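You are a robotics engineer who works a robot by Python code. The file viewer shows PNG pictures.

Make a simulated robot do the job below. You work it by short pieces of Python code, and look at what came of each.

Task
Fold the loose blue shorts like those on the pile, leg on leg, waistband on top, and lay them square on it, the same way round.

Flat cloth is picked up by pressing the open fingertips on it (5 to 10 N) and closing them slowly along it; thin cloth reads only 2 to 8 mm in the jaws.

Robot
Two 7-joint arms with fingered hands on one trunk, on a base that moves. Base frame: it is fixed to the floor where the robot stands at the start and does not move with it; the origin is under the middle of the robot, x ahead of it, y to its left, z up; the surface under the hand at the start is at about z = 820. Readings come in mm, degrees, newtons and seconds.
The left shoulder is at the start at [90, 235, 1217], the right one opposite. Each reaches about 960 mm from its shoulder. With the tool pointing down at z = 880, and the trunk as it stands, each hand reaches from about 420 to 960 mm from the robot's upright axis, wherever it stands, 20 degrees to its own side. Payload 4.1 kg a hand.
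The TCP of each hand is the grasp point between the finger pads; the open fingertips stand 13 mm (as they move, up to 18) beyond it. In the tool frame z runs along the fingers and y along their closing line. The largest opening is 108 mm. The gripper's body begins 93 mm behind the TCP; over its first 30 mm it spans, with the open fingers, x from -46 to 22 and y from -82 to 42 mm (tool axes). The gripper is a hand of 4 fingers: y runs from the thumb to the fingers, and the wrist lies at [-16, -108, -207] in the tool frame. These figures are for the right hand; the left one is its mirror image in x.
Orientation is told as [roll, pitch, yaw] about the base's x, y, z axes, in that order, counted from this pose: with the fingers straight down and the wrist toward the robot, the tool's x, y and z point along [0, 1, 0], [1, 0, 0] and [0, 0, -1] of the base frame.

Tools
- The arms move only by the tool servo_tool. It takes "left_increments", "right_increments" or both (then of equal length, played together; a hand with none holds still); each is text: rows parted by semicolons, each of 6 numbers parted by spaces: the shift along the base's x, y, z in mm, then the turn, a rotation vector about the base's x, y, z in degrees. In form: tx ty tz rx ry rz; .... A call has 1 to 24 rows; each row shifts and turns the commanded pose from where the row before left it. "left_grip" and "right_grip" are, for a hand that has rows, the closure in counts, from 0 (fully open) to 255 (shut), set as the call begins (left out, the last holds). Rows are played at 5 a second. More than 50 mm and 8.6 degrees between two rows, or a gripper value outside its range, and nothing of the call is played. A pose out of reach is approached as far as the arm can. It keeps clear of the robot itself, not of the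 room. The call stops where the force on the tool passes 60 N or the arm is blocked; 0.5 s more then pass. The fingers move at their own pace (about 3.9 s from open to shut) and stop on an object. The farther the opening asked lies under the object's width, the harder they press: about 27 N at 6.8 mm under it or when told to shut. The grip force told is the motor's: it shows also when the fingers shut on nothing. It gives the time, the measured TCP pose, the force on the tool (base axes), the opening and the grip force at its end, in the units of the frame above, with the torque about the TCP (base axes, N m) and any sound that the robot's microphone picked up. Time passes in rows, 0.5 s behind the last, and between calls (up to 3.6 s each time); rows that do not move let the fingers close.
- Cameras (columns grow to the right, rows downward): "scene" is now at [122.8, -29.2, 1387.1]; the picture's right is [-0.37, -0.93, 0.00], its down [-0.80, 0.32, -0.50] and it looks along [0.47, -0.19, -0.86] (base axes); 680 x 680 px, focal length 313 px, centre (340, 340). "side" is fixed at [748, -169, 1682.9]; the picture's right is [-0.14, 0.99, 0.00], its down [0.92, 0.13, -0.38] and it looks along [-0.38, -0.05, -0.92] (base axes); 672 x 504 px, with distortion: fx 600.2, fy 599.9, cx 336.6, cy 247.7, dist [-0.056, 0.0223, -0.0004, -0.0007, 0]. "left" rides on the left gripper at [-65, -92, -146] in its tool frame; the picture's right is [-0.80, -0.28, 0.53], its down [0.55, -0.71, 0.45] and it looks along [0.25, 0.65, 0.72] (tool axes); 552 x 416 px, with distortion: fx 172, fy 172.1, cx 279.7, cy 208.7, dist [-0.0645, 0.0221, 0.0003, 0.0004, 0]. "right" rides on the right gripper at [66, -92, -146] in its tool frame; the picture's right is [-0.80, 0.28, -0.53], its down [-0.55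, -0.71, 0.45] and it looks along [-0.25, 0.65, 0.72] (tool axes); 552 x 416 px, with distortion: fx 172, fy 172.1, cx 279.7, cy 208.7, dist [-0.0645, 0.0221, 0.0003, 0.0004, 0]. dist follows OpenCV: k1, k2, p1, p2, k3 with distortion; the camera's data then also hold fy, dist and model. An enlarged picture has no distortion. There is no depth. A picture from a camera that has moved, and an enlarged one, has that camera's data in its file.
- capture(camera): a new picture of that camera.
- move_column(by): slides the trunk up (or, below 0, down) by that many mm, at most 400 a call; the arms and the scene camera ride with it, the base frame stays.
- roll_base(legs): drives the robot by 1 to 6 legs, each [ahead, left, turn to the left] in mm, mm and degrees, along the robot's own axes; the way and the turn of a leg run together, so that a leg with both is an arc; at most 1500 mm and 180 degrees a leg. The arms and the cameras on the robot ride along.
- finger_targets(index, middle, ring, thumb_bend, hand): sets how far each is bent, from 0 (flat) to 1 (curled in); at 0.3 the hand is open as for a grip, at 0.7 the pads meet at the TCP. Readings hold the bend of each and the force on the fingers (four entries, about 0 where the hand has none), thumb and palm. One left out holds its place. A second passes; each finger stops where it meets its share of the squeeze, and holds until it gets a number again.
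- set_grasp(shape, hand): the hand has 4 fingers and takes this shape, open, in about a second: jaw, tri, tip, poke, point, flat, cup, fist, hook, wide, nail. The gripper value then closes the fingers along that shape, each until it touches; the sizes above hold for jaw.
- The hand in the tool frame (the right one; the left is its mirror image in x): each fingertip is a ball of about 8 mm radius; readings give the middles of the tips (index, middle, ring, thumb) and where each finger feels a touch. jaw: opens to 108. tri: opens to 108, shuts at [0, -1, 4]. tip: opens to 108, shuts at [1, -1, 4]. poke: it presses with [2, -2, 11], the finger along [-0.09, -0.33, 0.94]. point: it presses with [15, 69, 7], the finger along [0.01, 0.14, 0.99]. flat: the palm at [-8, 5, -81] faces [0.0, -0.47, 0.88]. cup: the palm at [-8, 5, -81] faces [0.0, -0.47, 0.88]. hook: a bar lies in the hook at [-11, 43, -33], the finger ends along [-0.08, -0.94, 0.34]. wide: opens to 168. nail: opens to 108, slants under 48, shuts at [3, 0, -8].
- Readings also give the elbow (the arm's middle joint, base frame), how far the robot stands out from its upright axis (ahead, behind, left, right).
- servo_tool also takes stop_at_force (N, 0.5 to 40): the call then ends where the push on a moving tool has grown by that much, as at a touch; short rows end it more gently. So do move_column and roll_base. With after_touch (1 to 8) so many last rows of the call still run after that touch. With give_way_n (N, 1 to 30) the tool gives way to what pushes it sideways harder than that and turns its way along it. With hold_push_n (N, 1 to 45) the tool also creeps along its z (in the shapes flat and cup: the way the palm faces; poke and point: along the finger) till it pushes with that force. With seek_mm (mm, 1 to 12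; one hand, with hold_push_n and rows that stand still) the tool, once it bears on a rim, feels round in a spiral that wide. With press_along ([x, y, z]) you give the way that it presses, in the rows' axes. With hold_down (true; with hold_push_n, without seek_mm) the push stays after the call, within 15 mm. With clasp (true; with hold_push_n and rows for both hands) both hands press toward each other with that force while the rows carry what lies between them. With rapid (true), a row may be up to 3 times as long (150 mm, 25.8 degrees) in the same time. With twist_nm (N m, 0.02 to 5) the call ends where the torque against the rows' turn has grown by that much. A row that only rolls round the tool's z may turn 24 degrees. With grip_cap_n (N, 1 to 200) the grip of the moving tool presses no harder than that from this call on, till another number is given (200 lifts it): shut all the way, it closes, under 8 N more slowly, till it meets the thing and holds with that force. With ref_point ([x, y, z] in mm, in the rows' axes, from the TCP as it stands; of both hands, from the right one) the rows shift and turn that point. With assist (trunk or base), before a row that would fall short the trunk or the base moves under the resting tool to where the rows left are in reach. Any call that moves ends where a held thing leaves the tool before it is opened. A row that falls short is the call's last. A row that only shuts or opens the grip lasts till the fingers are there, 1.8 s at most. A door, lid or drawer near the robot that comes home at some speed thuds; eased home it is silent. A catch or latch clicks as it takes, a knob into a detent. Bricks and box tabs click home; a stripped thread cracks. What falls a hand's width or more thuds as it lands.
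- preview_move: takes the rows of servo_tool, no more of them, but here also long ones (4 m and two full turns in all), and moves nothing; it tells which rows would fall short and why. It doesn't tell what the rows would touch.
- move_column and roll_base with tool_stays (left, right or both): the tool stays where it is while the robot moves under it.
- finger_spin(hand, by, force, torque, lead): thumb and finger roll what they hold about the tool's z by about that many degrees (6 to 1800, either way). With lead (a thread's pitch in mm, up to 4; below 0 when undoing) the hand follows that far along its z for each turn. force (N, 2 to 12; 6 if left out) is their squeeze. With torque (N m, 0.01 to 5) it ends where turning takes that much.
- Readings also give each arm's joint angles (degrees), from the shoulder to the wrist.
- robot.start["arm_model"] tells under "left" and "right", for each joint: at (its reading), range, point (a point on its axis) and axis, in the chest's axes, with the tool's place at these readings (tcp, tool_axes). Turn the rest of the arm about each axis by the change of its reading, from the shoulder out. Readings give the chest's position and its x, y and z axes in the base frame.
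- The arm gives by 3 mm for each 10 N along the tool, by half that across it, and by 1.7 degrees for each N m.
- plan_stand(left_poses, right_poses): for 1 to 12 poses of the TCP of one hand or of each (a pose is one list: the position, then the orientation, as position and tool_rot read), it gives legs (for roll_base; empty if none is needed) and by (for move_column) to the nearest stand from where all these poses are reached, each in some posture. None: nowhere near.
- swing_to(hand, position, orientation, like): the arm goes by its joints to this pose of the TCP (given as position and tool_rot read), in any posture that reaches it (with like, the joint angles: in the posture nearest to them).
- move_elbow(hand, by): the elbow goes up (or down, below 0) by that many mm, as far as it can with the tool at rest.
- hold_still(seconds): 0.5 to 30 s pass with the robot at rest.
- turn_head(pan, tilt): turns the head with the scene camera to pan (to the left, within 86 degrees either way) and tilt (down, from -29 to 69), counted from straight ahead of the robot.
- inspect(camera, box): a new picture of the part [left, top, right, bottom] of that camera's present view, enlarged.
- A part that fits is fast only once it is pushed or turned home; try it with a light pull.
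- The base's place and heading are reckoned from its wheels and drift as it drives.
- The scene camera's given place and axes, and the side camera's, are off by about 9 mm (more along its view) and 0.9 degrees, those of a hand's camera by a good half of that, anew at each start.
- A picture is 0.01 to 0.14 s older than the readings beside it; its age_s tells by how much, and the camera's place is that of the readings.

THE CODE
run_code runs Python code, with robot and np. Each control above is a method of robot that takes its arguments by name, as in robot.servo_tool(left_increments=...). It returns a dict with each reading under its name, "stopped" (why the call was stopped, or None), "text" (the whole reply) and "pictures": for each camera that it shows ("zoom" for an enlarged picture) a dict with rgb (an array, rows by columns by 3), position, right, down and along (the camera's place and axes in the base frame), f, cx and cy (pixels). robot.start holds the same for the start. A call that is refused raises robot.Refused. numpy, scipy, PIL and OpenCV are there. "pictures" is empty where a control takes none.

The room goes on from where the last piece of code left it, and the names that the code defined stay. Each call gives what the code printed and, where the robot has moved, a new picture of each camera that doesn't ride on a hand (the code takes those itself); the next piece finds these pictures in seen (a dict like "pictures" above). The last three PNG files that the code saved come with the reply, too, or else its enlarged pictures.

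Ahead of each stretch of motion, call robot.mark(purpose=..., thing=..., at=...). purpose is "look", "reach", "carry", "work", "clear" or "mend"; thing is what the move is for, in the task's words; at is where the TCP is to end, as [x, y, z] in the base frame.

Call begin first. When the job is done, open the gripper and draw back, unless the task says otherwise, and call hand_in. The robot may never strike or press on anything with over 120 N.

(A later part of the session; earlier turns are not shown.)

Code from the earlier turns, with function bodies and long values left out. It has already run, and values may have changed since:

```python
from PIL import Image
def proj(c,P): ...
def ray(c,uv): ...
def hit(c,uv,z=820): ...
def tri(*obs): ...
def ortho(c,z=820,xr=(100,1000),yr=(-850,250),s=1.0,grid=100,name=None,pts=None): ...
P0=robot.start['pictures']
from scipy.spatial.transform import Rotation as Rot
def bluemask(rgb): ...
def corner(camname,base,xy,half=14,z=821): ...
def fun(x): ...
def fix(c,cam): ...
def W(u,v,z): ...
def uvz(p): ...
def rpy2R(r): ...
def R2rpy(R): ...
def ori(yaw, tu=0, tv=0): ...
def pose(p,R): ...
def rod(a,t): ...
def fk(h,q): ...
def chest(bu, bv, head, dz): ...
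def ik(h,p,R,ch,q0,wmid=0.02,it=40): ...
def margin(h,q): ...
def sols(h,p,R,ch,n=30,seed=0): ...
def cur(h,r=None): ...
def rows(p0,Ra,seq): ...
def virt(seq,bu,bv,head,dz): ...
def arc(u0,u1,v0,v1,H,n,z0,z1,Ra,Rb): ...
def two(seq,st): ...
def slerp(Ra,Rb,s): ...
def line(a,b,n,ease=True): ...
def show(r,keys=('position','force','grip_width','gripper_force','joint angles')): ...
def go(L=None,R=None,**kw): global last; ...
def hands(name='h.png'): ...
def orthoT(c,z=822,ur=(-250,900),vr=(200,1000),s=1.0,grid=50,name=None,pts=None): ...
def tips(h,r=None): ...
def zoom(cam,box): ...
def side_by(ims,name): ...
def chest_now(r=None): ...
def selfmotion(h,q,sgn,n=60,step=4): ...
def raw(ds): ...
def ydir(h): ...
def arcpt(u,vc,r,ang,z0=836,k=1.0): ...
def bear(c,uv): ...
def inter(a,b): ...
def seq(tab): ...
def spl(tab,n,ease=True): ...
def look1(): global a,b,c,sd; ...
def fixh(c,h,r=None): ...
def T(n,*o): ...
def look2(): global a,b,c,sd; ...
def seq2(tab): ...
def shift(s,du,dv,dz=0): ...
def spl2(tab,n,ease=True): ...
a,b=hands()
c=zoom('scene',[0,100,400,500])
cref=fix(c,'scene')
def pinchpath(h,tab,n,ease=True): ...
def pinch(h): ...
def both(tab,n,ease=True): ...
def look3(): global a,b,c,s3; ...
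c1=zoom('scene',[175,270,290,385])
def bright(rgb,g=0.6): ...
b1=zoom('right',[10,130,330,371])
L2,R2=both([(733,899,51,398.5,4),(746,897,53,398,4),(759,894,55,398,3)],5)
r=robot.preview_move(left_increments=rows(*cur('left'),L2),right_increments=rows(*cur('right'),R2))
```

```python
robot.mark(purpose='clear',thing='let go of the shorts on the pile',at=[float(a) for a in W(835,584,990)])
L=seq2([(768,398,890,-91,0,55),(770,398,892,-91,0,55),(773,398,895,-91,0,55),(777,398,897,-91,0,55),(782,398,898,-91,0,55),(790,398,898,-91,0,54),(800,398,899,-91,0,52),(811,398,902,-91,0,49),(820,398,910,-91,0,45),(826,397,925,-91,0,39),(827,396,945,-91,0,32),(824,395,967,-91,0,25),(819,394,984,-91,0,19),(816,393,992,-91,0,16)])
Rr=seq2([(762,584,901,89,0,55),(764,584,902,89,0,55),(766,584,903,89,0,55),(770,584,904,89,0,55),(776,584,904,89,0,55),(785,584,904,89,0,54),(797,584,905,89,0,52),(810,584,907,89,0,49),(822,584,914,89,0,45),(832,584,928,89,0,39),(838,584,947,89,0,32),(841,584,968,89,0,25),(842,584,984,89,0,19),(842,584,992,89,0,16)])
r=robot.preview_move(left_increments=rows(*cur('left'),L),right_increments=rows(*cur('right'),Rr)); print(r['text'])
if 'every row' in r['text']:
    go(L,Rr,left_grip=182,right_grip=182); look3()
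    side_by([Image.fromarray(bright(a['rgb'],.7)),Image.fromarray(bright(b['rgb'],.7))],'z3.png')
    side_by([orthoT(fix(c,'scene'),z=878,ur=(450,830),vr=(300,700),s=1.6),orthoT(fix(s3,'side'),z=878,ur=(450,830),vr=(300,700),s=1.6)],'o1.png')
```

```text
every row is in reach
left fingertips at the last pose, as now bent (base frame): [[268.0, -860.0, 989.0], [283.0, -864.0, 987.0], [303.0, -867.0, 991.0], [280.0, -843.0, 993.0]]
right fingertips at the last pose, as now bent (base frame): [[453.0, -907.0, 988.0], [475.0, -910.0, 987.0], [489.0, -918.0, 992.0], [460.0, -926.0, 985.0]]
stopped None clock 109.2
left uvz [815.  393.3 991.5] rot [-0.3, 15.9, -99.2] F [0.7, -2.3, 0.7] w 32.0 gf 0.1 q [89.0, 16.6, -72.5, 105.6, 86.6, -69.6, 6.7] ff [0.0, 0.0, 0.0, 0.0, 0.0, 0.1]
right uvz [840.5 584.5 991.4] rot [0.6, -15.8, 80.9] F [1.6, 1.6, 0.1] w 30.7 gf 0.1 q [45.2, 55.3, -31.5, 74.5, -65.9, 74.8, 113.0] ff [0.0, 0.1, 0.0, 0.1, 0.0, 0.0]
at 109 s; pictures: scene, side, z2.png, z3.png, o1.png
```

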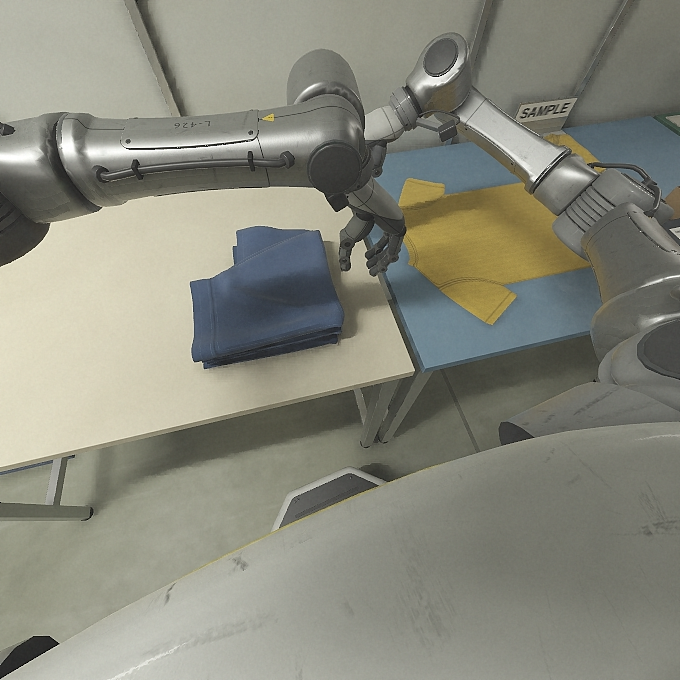

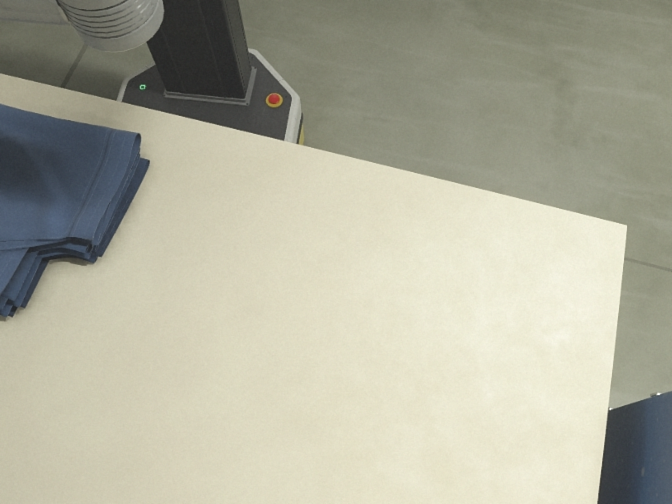

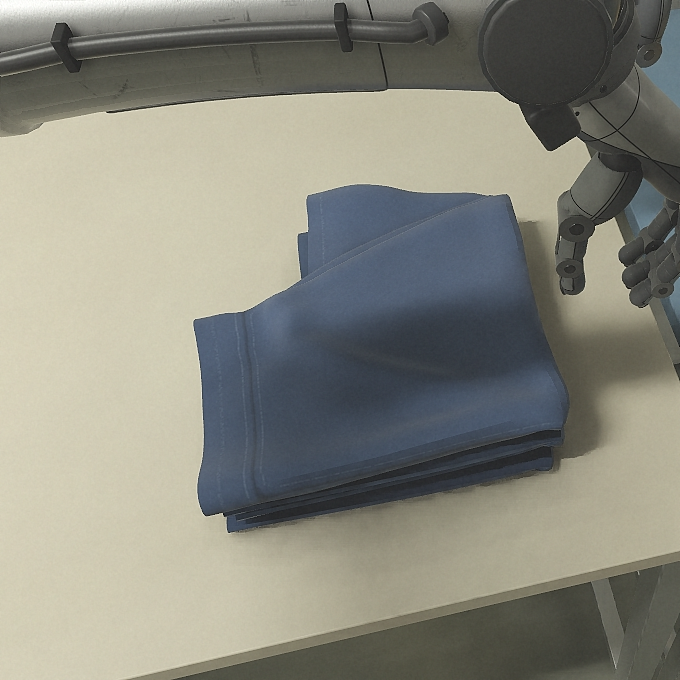

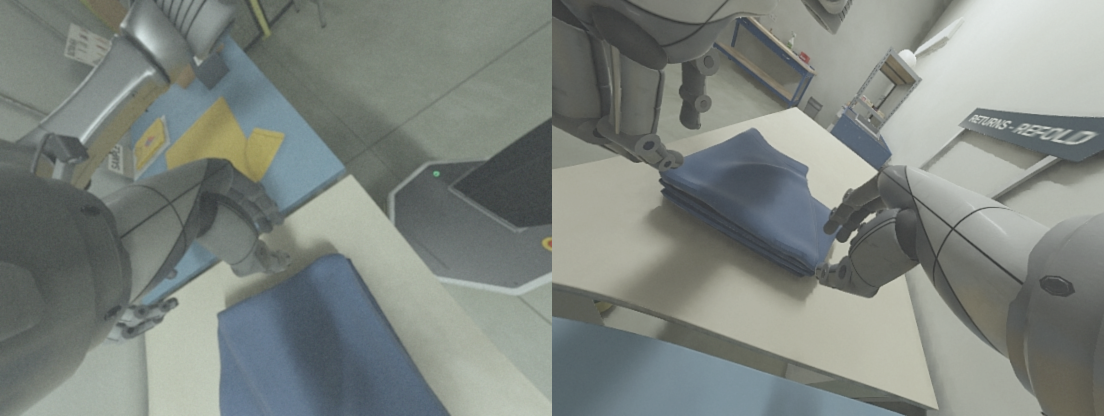

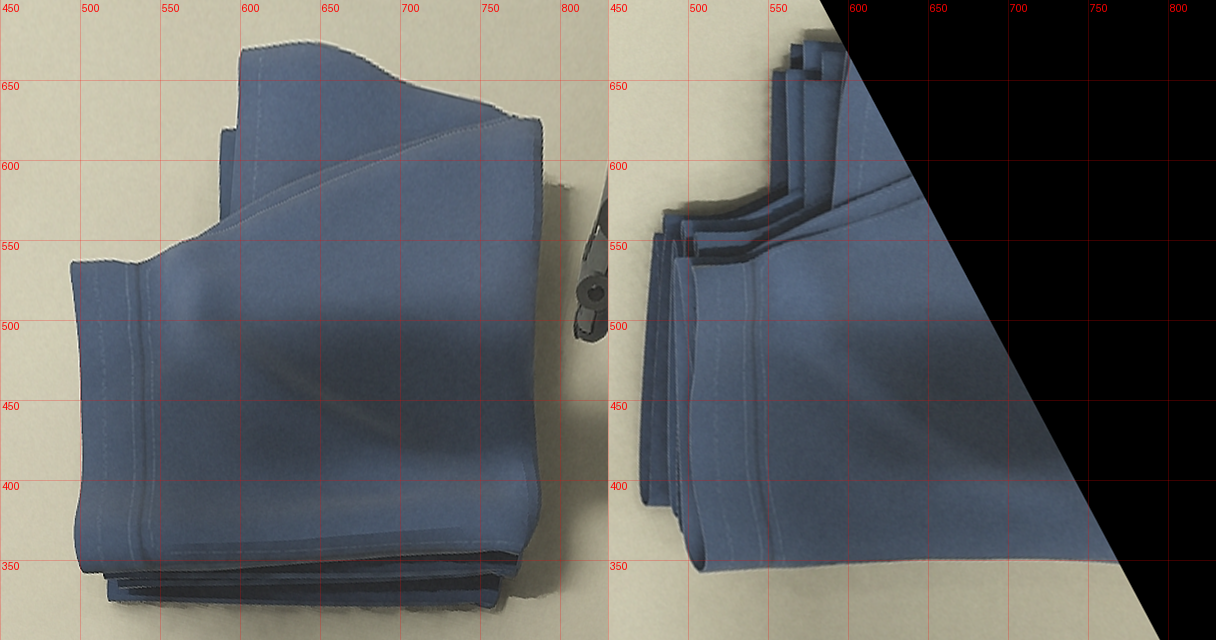

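```python
c1=zoom('scene',[180,215,355,390]); Image.fromarray(bright(c1['rgb'],.7)).save('z1.png')
b1=zoom('right',[95,115,315,281]); s1=zoom('side',[0,225,130,325])
side_by([Image.fromarray(bright(b1['rgb'],.7)),Image.fromarray(bright(s1['rgb'],.7))],'z2.png')
c2=zoom('scene',[220,205,333,290]); Image.fromarray(bright(c2['rgb'],.7)).save('z3.png')
```

```text
at 109 s; pictures: z1.png, z2.png, z3.png
```

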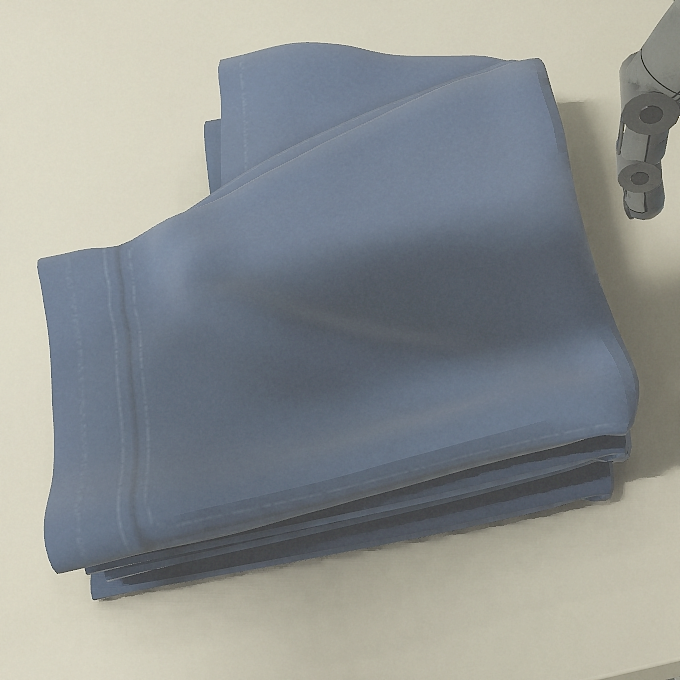

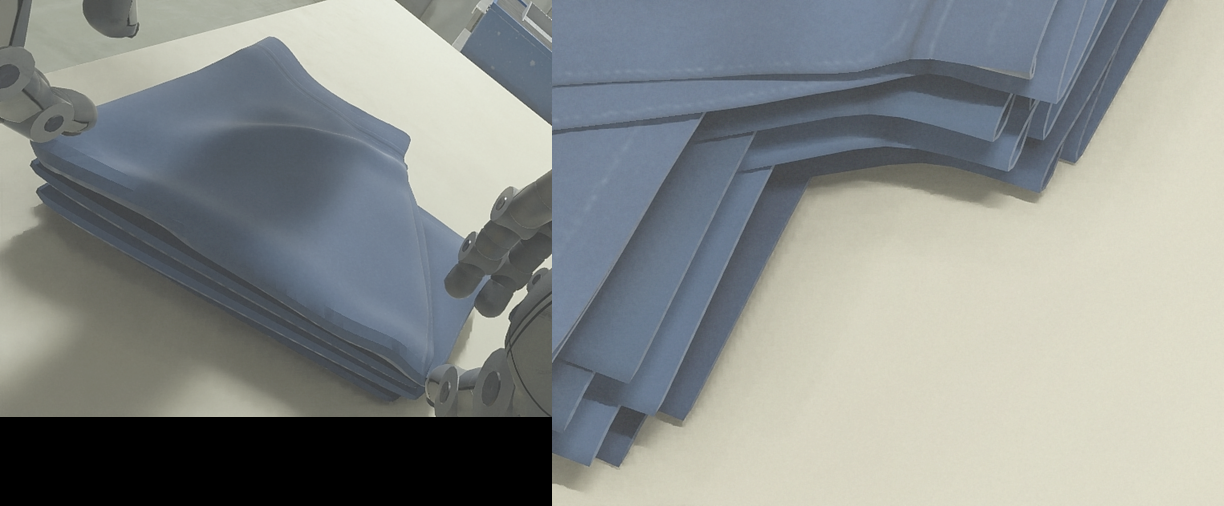

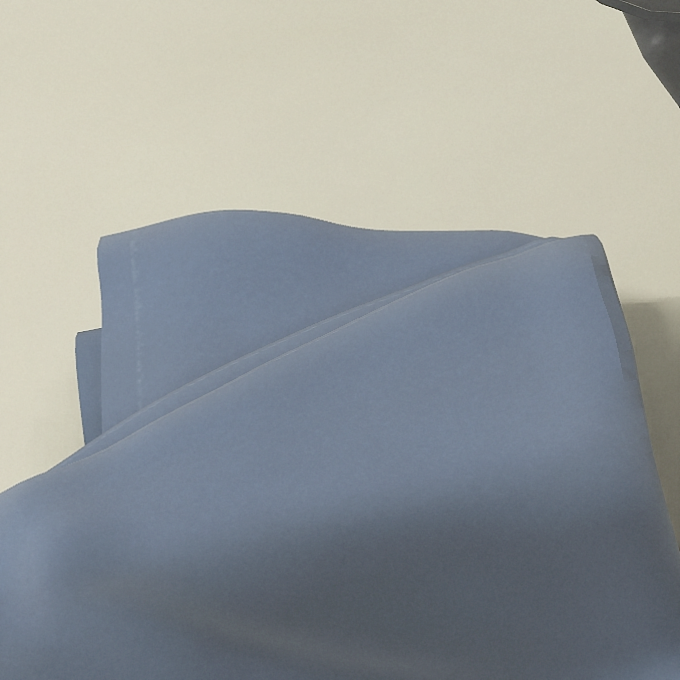

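```python
Rend=Rot.from_euler('z',35,degrees=True)*ori(-90,tv=-42)
pend=W(370,575,915)
robot.mark(purpose='clear',thing='draw back from the pile, left camera facing the hems',at=[float(x) for x in pend])
p0,Ra=cur('left'); n=20
P=[p for p,_ in spl([(815,393,991,0,0),(700,420,1010,0,0),(520,490,1000,0,0),(420,548,955,0,0),(370,575,915,0,0)],n)]
L=[(P[i],line((p0,Ra),(pend,Rend),n)[i][1]) for i in range(n)]
Rr=line(cur('right'),(W(900,500,1080),ori(70)),n)
r=robot.preview_move(left_increments=rows(*cur('left'),L),right_increments=rows(*cur('right'),Rr)); print(r['text'])
if 'every row' in r['text']:
    go(L,Rr,left_grip=0,right_grip=0)
    a,b=hands()
    uv=proj(fixh(a,'left'),W(610,630,868)); print(uv)
    a1=zoom('left',[int(uv[0]-46),int(uv[1]-35),int(uv[0]+46),int(uv[1]+35)])
    uv=proj(fixh(a,'left'),W(560,520,865))
    a2=zoom('left',[int(uv[0]-100),int(uv[1]-75),int(uv[0]+100),int(uv[1]+75)])
    side_by([Image.fromarray(bright(a1['rgb'],.7)),Image.fromarray(bright(a2['rgb'],.7))],'z1.png')
```

```text
every row is in reach
left fingertips at the last pose, as now bent (base frame): [[520.0, -468.0, 928.0], [536.0, -460.0, 928.0], [551.0, -450.0, 931.0], [512.0, -432.0, 897.0]]
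right fingertips at the last pose, as now bent (base frame): [[373.0, -937.0, 1076.0], [390.0, -946.0, 1076.0], [406.0, -954.0, 1079.0], [360.0, -984.0, 1077.0]]
stopped None clock 114.2
left uvz [370.6 575.6 915.8] rot [-0.1, -42.0, -62.8] F [0.3, -2.1, 3.9] w 103.5 gf 0.1 q [34.4, 52.9, -28.1, 87.0, 127.1, -42.8, -67.1] ff [0.0, 0.0, 0.0, 0.0, 0.0, 0.0]
right uvz [ 901.3  500.1 1079.8] rot [-0.2, 0.0, 62.0] F [1.5, 1.7, 1.7] w 103.7 gf 0.1 q [46.5, 77.2, -30.4, 100.4, -73.2, 71.8, 148.6] ff [0.1, 0.0, 0.1, 0.0, 0.0, 0.0]
[338.1 195.2]
at 114 s; pictures: scene, side, h.png, z1.png
```

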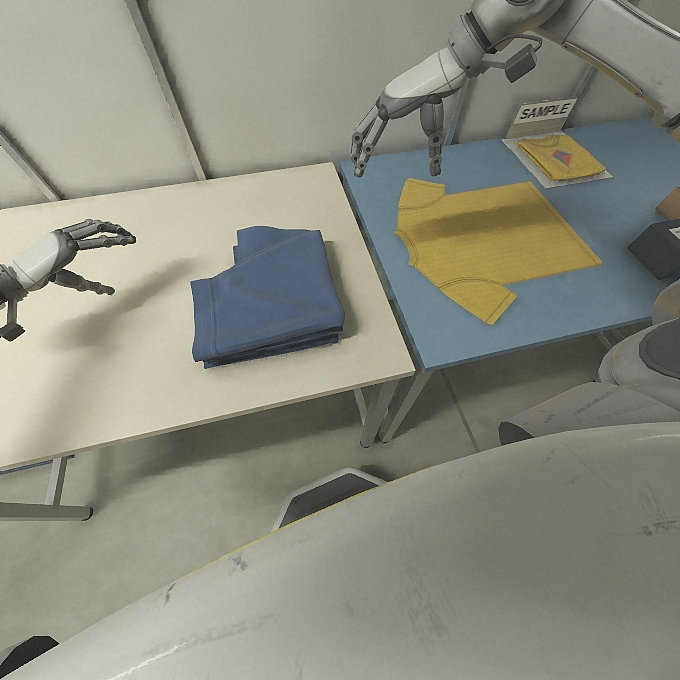

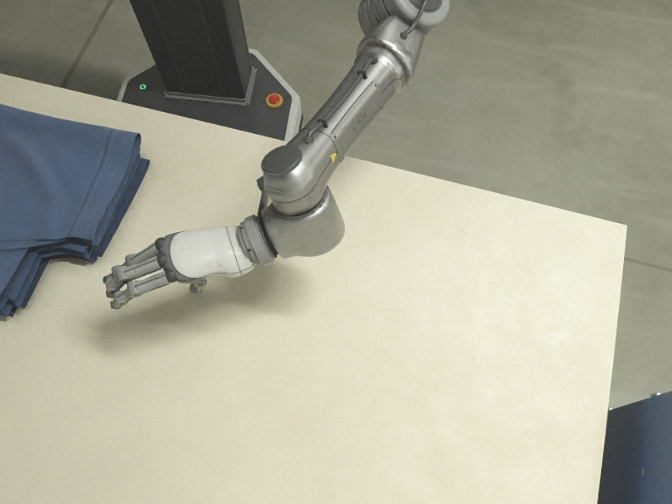

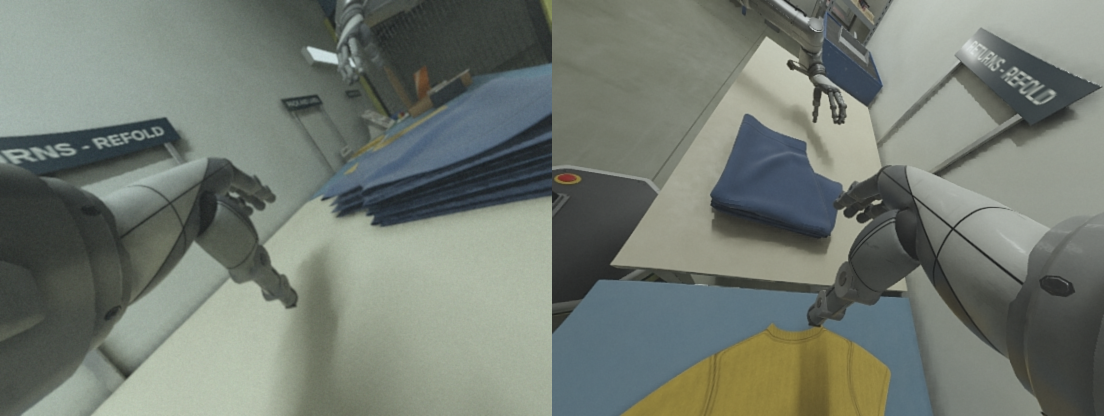

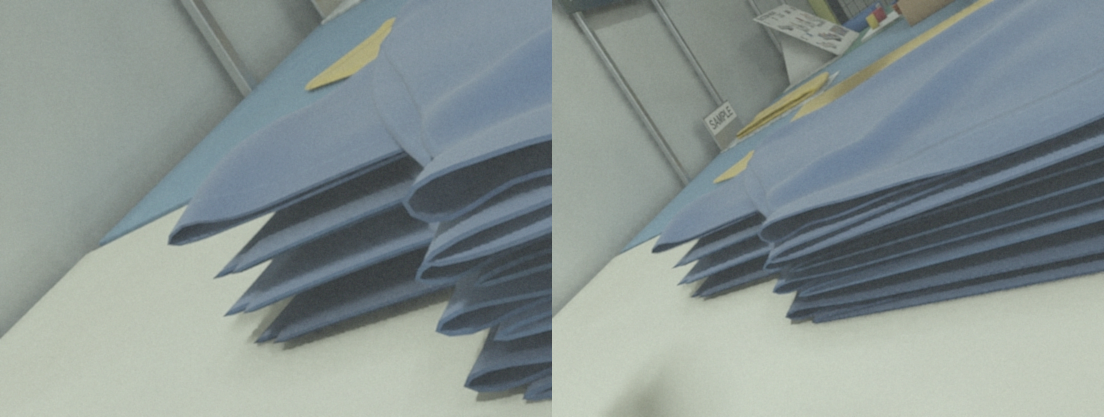

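```python
ims=[zoom('left',[305,165,375,218]) for i in range(6)]
av=np.mean([i['rgb'].astype(float) for i in ims],0)
g=np.clip((av-15)/110,0,1)**0.7*255
Image.fromarray(g.astype(np.uint8)).resize((1104,832),Image.BICUBIC).save('z1.png')
b1=zoom('right',[225,165,317,245]); Image.fromarray(bright(b1['rgb'],.7)).resize((b1['rgb'].shape[1]*2,b1['rgb'].shape[0]*2),Image.BICUBIC).save('z2.png')
T('upper hem corner',(fixh(a1,'left'),(170,243)),(fix(c2,'scene'),(99,238)))
T('pile hem corner',(fixh(a1,'left'),(218,276)),(fix(c2,'scene'),(77,333)))
```

```text
upper hem corner [600.4 670.7 875.9] [0.2 0.2]
pile hem corner [583.5 645.5 858.3] [3. 3.]
at 114 s; pictures: z1.png, z2.png
```

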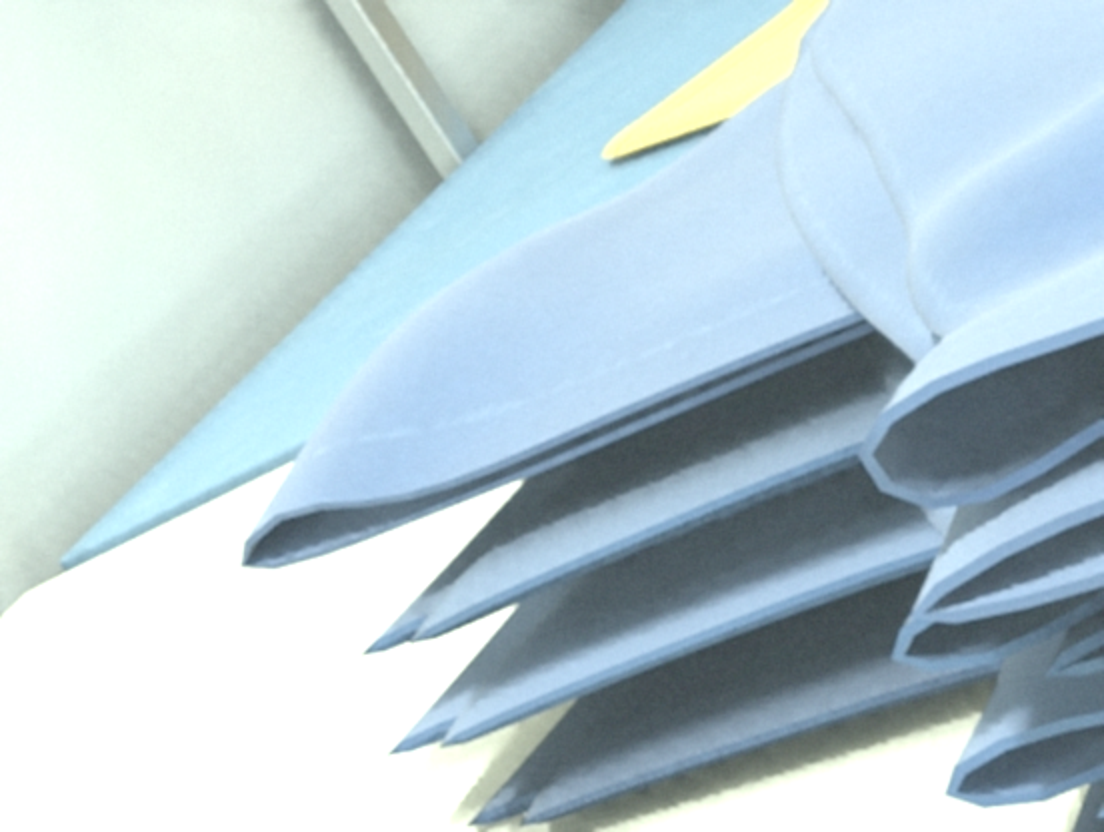

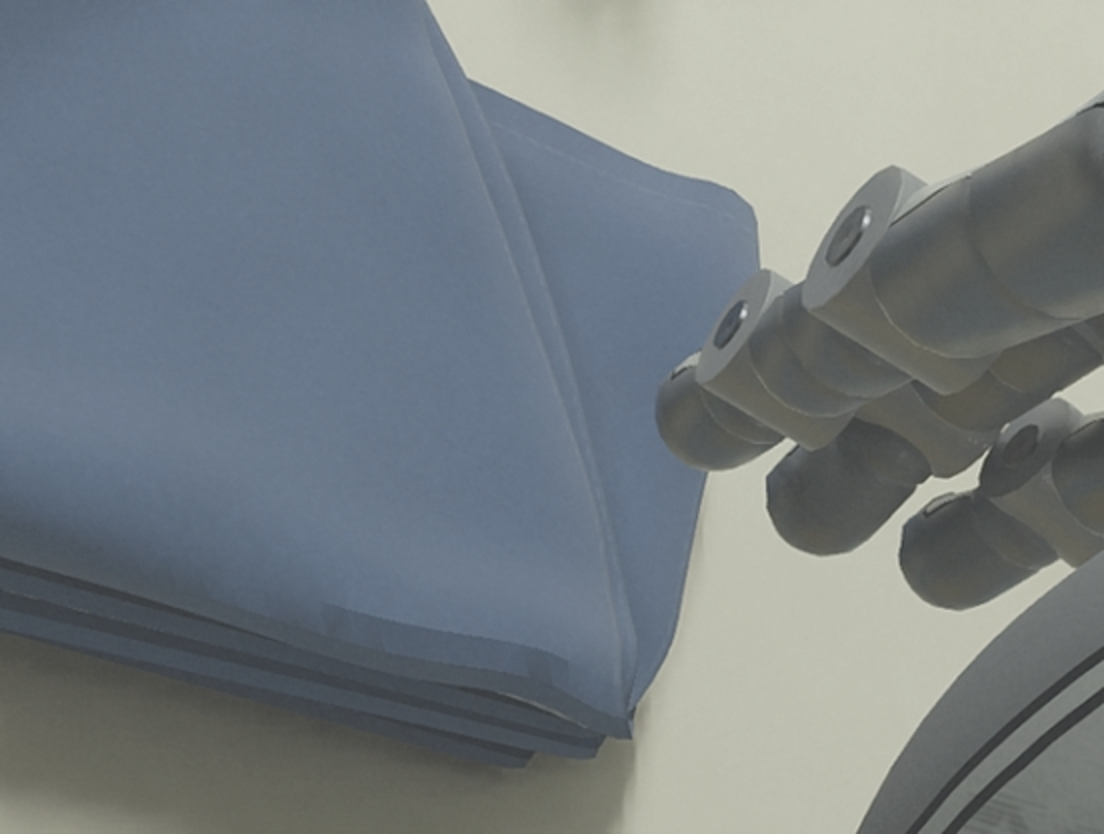

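```python
def handcam(h,p,rot):
    c0=P0[h]; p0=np.array(robot.start[h+'_position']); Ra=rpy2R(robot.start[h+'_tool_rot']); Rb=rpy2R(rot); D=Rb*Ra.inv()
    c=dict(fix(c0,h)); c['position']=p+D.apply(c['position']-p0)
    for k in ['right','down','along']: c[k]=D.apply(c[k])
    return c
rc=handcam('right',W(606.2,583.3,997.9),[0.4,-23.9,80.8]); sdd=fix(P0['side'],'side')
T('lobe vs upper corner',(rc,(283,323)),(sdd,(33,313)))
for n,p in [('pile top leg corner',W(586,645,858)),('pile bottom leg corner',W(599,660,855)),('pile waist far',W(513,540,866))]: print(n,proj(rc,p))
for n,uv in [('lobe',(283,323)),('blob',(266,320)),('edge',(312,289)),('bend mid',(190,300))]:
    print(n,[uvz(hit(rc,uv,z)) for z in (850,873,900)])
```

```text
lobe vs upper corner [573.  675.4 849.9] [26.5 26.5]
pile top leg corner [258.  310.1]
pile bottom leg corner [264.  322.6]
pile waist far [215.9 245.1]
lobe [array([584.2, 700.9, 850. ]), array([599.1, 683.5, 873. ]), array([616.6, 663. , 900. ])]
blob [array([590.8, 666.4, 850. ]), array([605.1, 652.2, 873. ]), array([621.9, 635.6, 900. ])]
edge [array([478.5, 786.8, 850. ]), array([503.4, 761.4, 873. ]), array([532.5, 731.5, 900. ])]
bend mid [array([607.4, 544.2, 850. ]), array([620.1, 541.5, 873. ]), array([635.1, 538.3, 900. ])]
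at 114 s; pictures: none, as the robot has not moved
```

```python
robot.mark(purpose='clear',thing='left hand away from the pile',at=[float(x) for x in W(330,500,1070)])
L=line(cur('left'),(W(330,500,1070),ori(-45,tv=-15)),8)
r=robot.preview_move(left_increments=rows(*cur('left'),L)); print(r['text'])
if 'every row' in r['text']: go(L=L)
c=zoom('scene',[150,190,390,430]); Image.fromarray(c['rgb']).save('z1.png')
side_by([orthoT(cref,z=866,ur=(450,830),vr=(300,700),s=1.6),orthoT(fix(c,'scene'),z=880,ur=(450,830),vr=(300,700),s=1.6)],'o1.png')
```

```text
every row is in reach
left fingertips at the last pose, as now bent (base frame): [[478.0, -450.0, 1079.0], [494.0, -439.0, 1075.0], [508.0, -428.0, 1076.0], [417.0, -345.0, 1055.0]]
stopped None clock 116.3
left uvz [ 329.8  499.3 1070.1] rot [-10.8, -10.9, -51.9] F [-0.5, -1.3, 1.5] w 103.5 gf 0.0 q [58.8, 78.1, -46.4, 106.7, 114.2, -52.8, -13.9] ff [0.0, 0.0, 0.0, 0.1, 0.0, 0.1]
right uvz [ 901.   500.1 1080. ] rot [-0.2, 0.0, 62.0] F [2.1, 2.2, 0.6] w 103.7 gf 0.1 q [46.6, 77.1, -30.5, 100.4, -73.2, 71.8, 148.6] ff [0.0, 0.1, 0.0, 0.0, 0.1, 0.0]
at 116 s; pictures: scene, side, z1.png, o1.png
```

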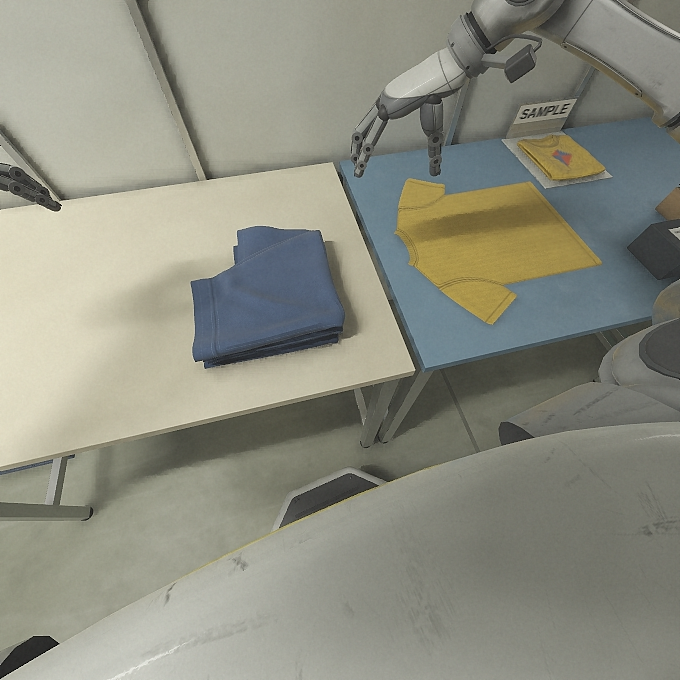

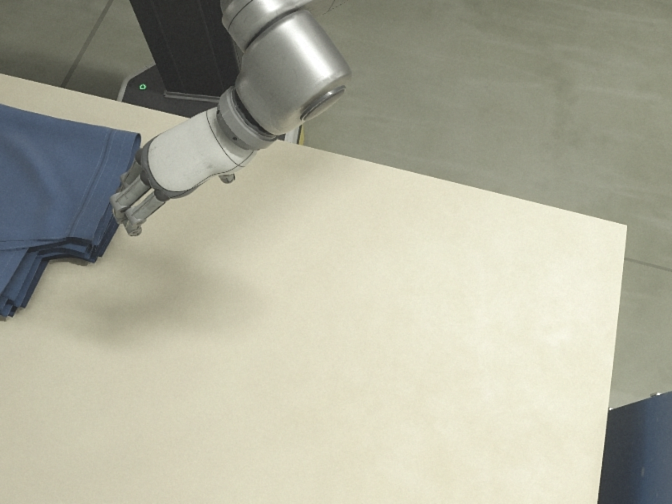

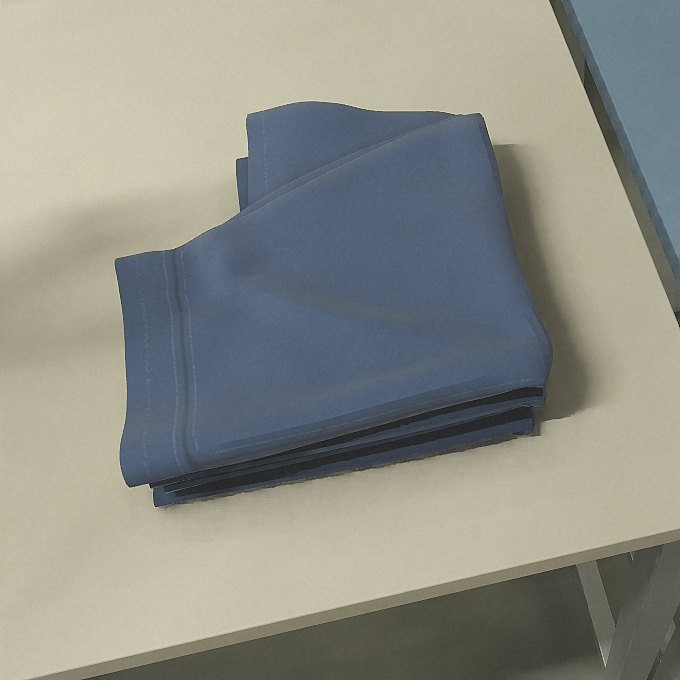

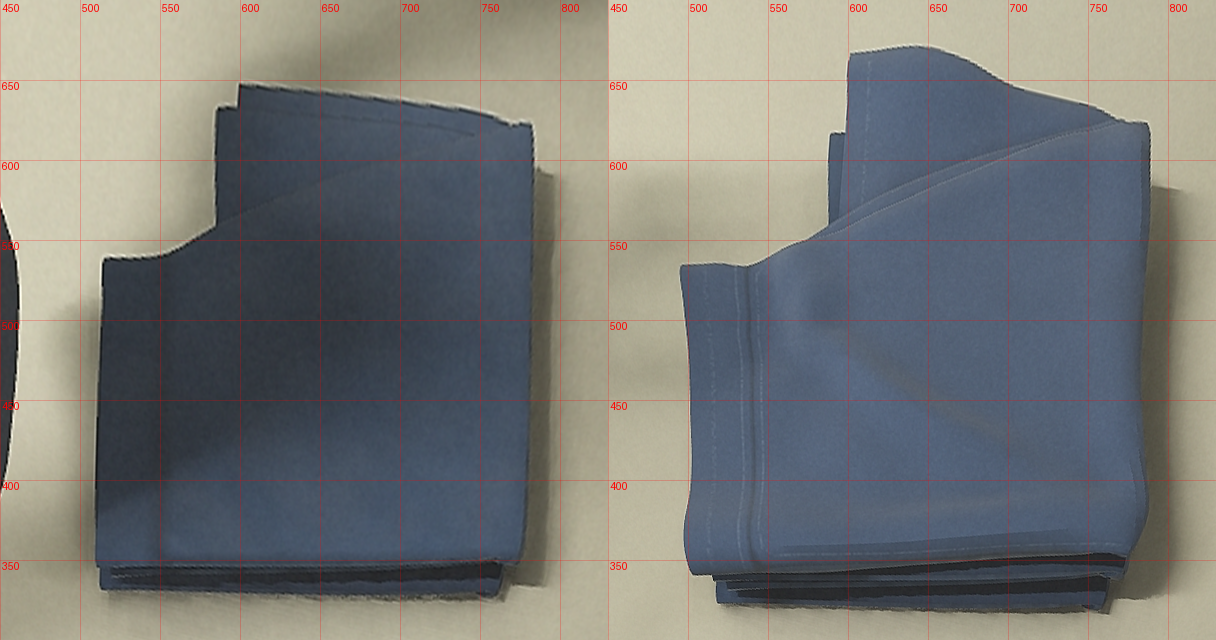

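Request:
hand_in()

```text
Handed in.
```

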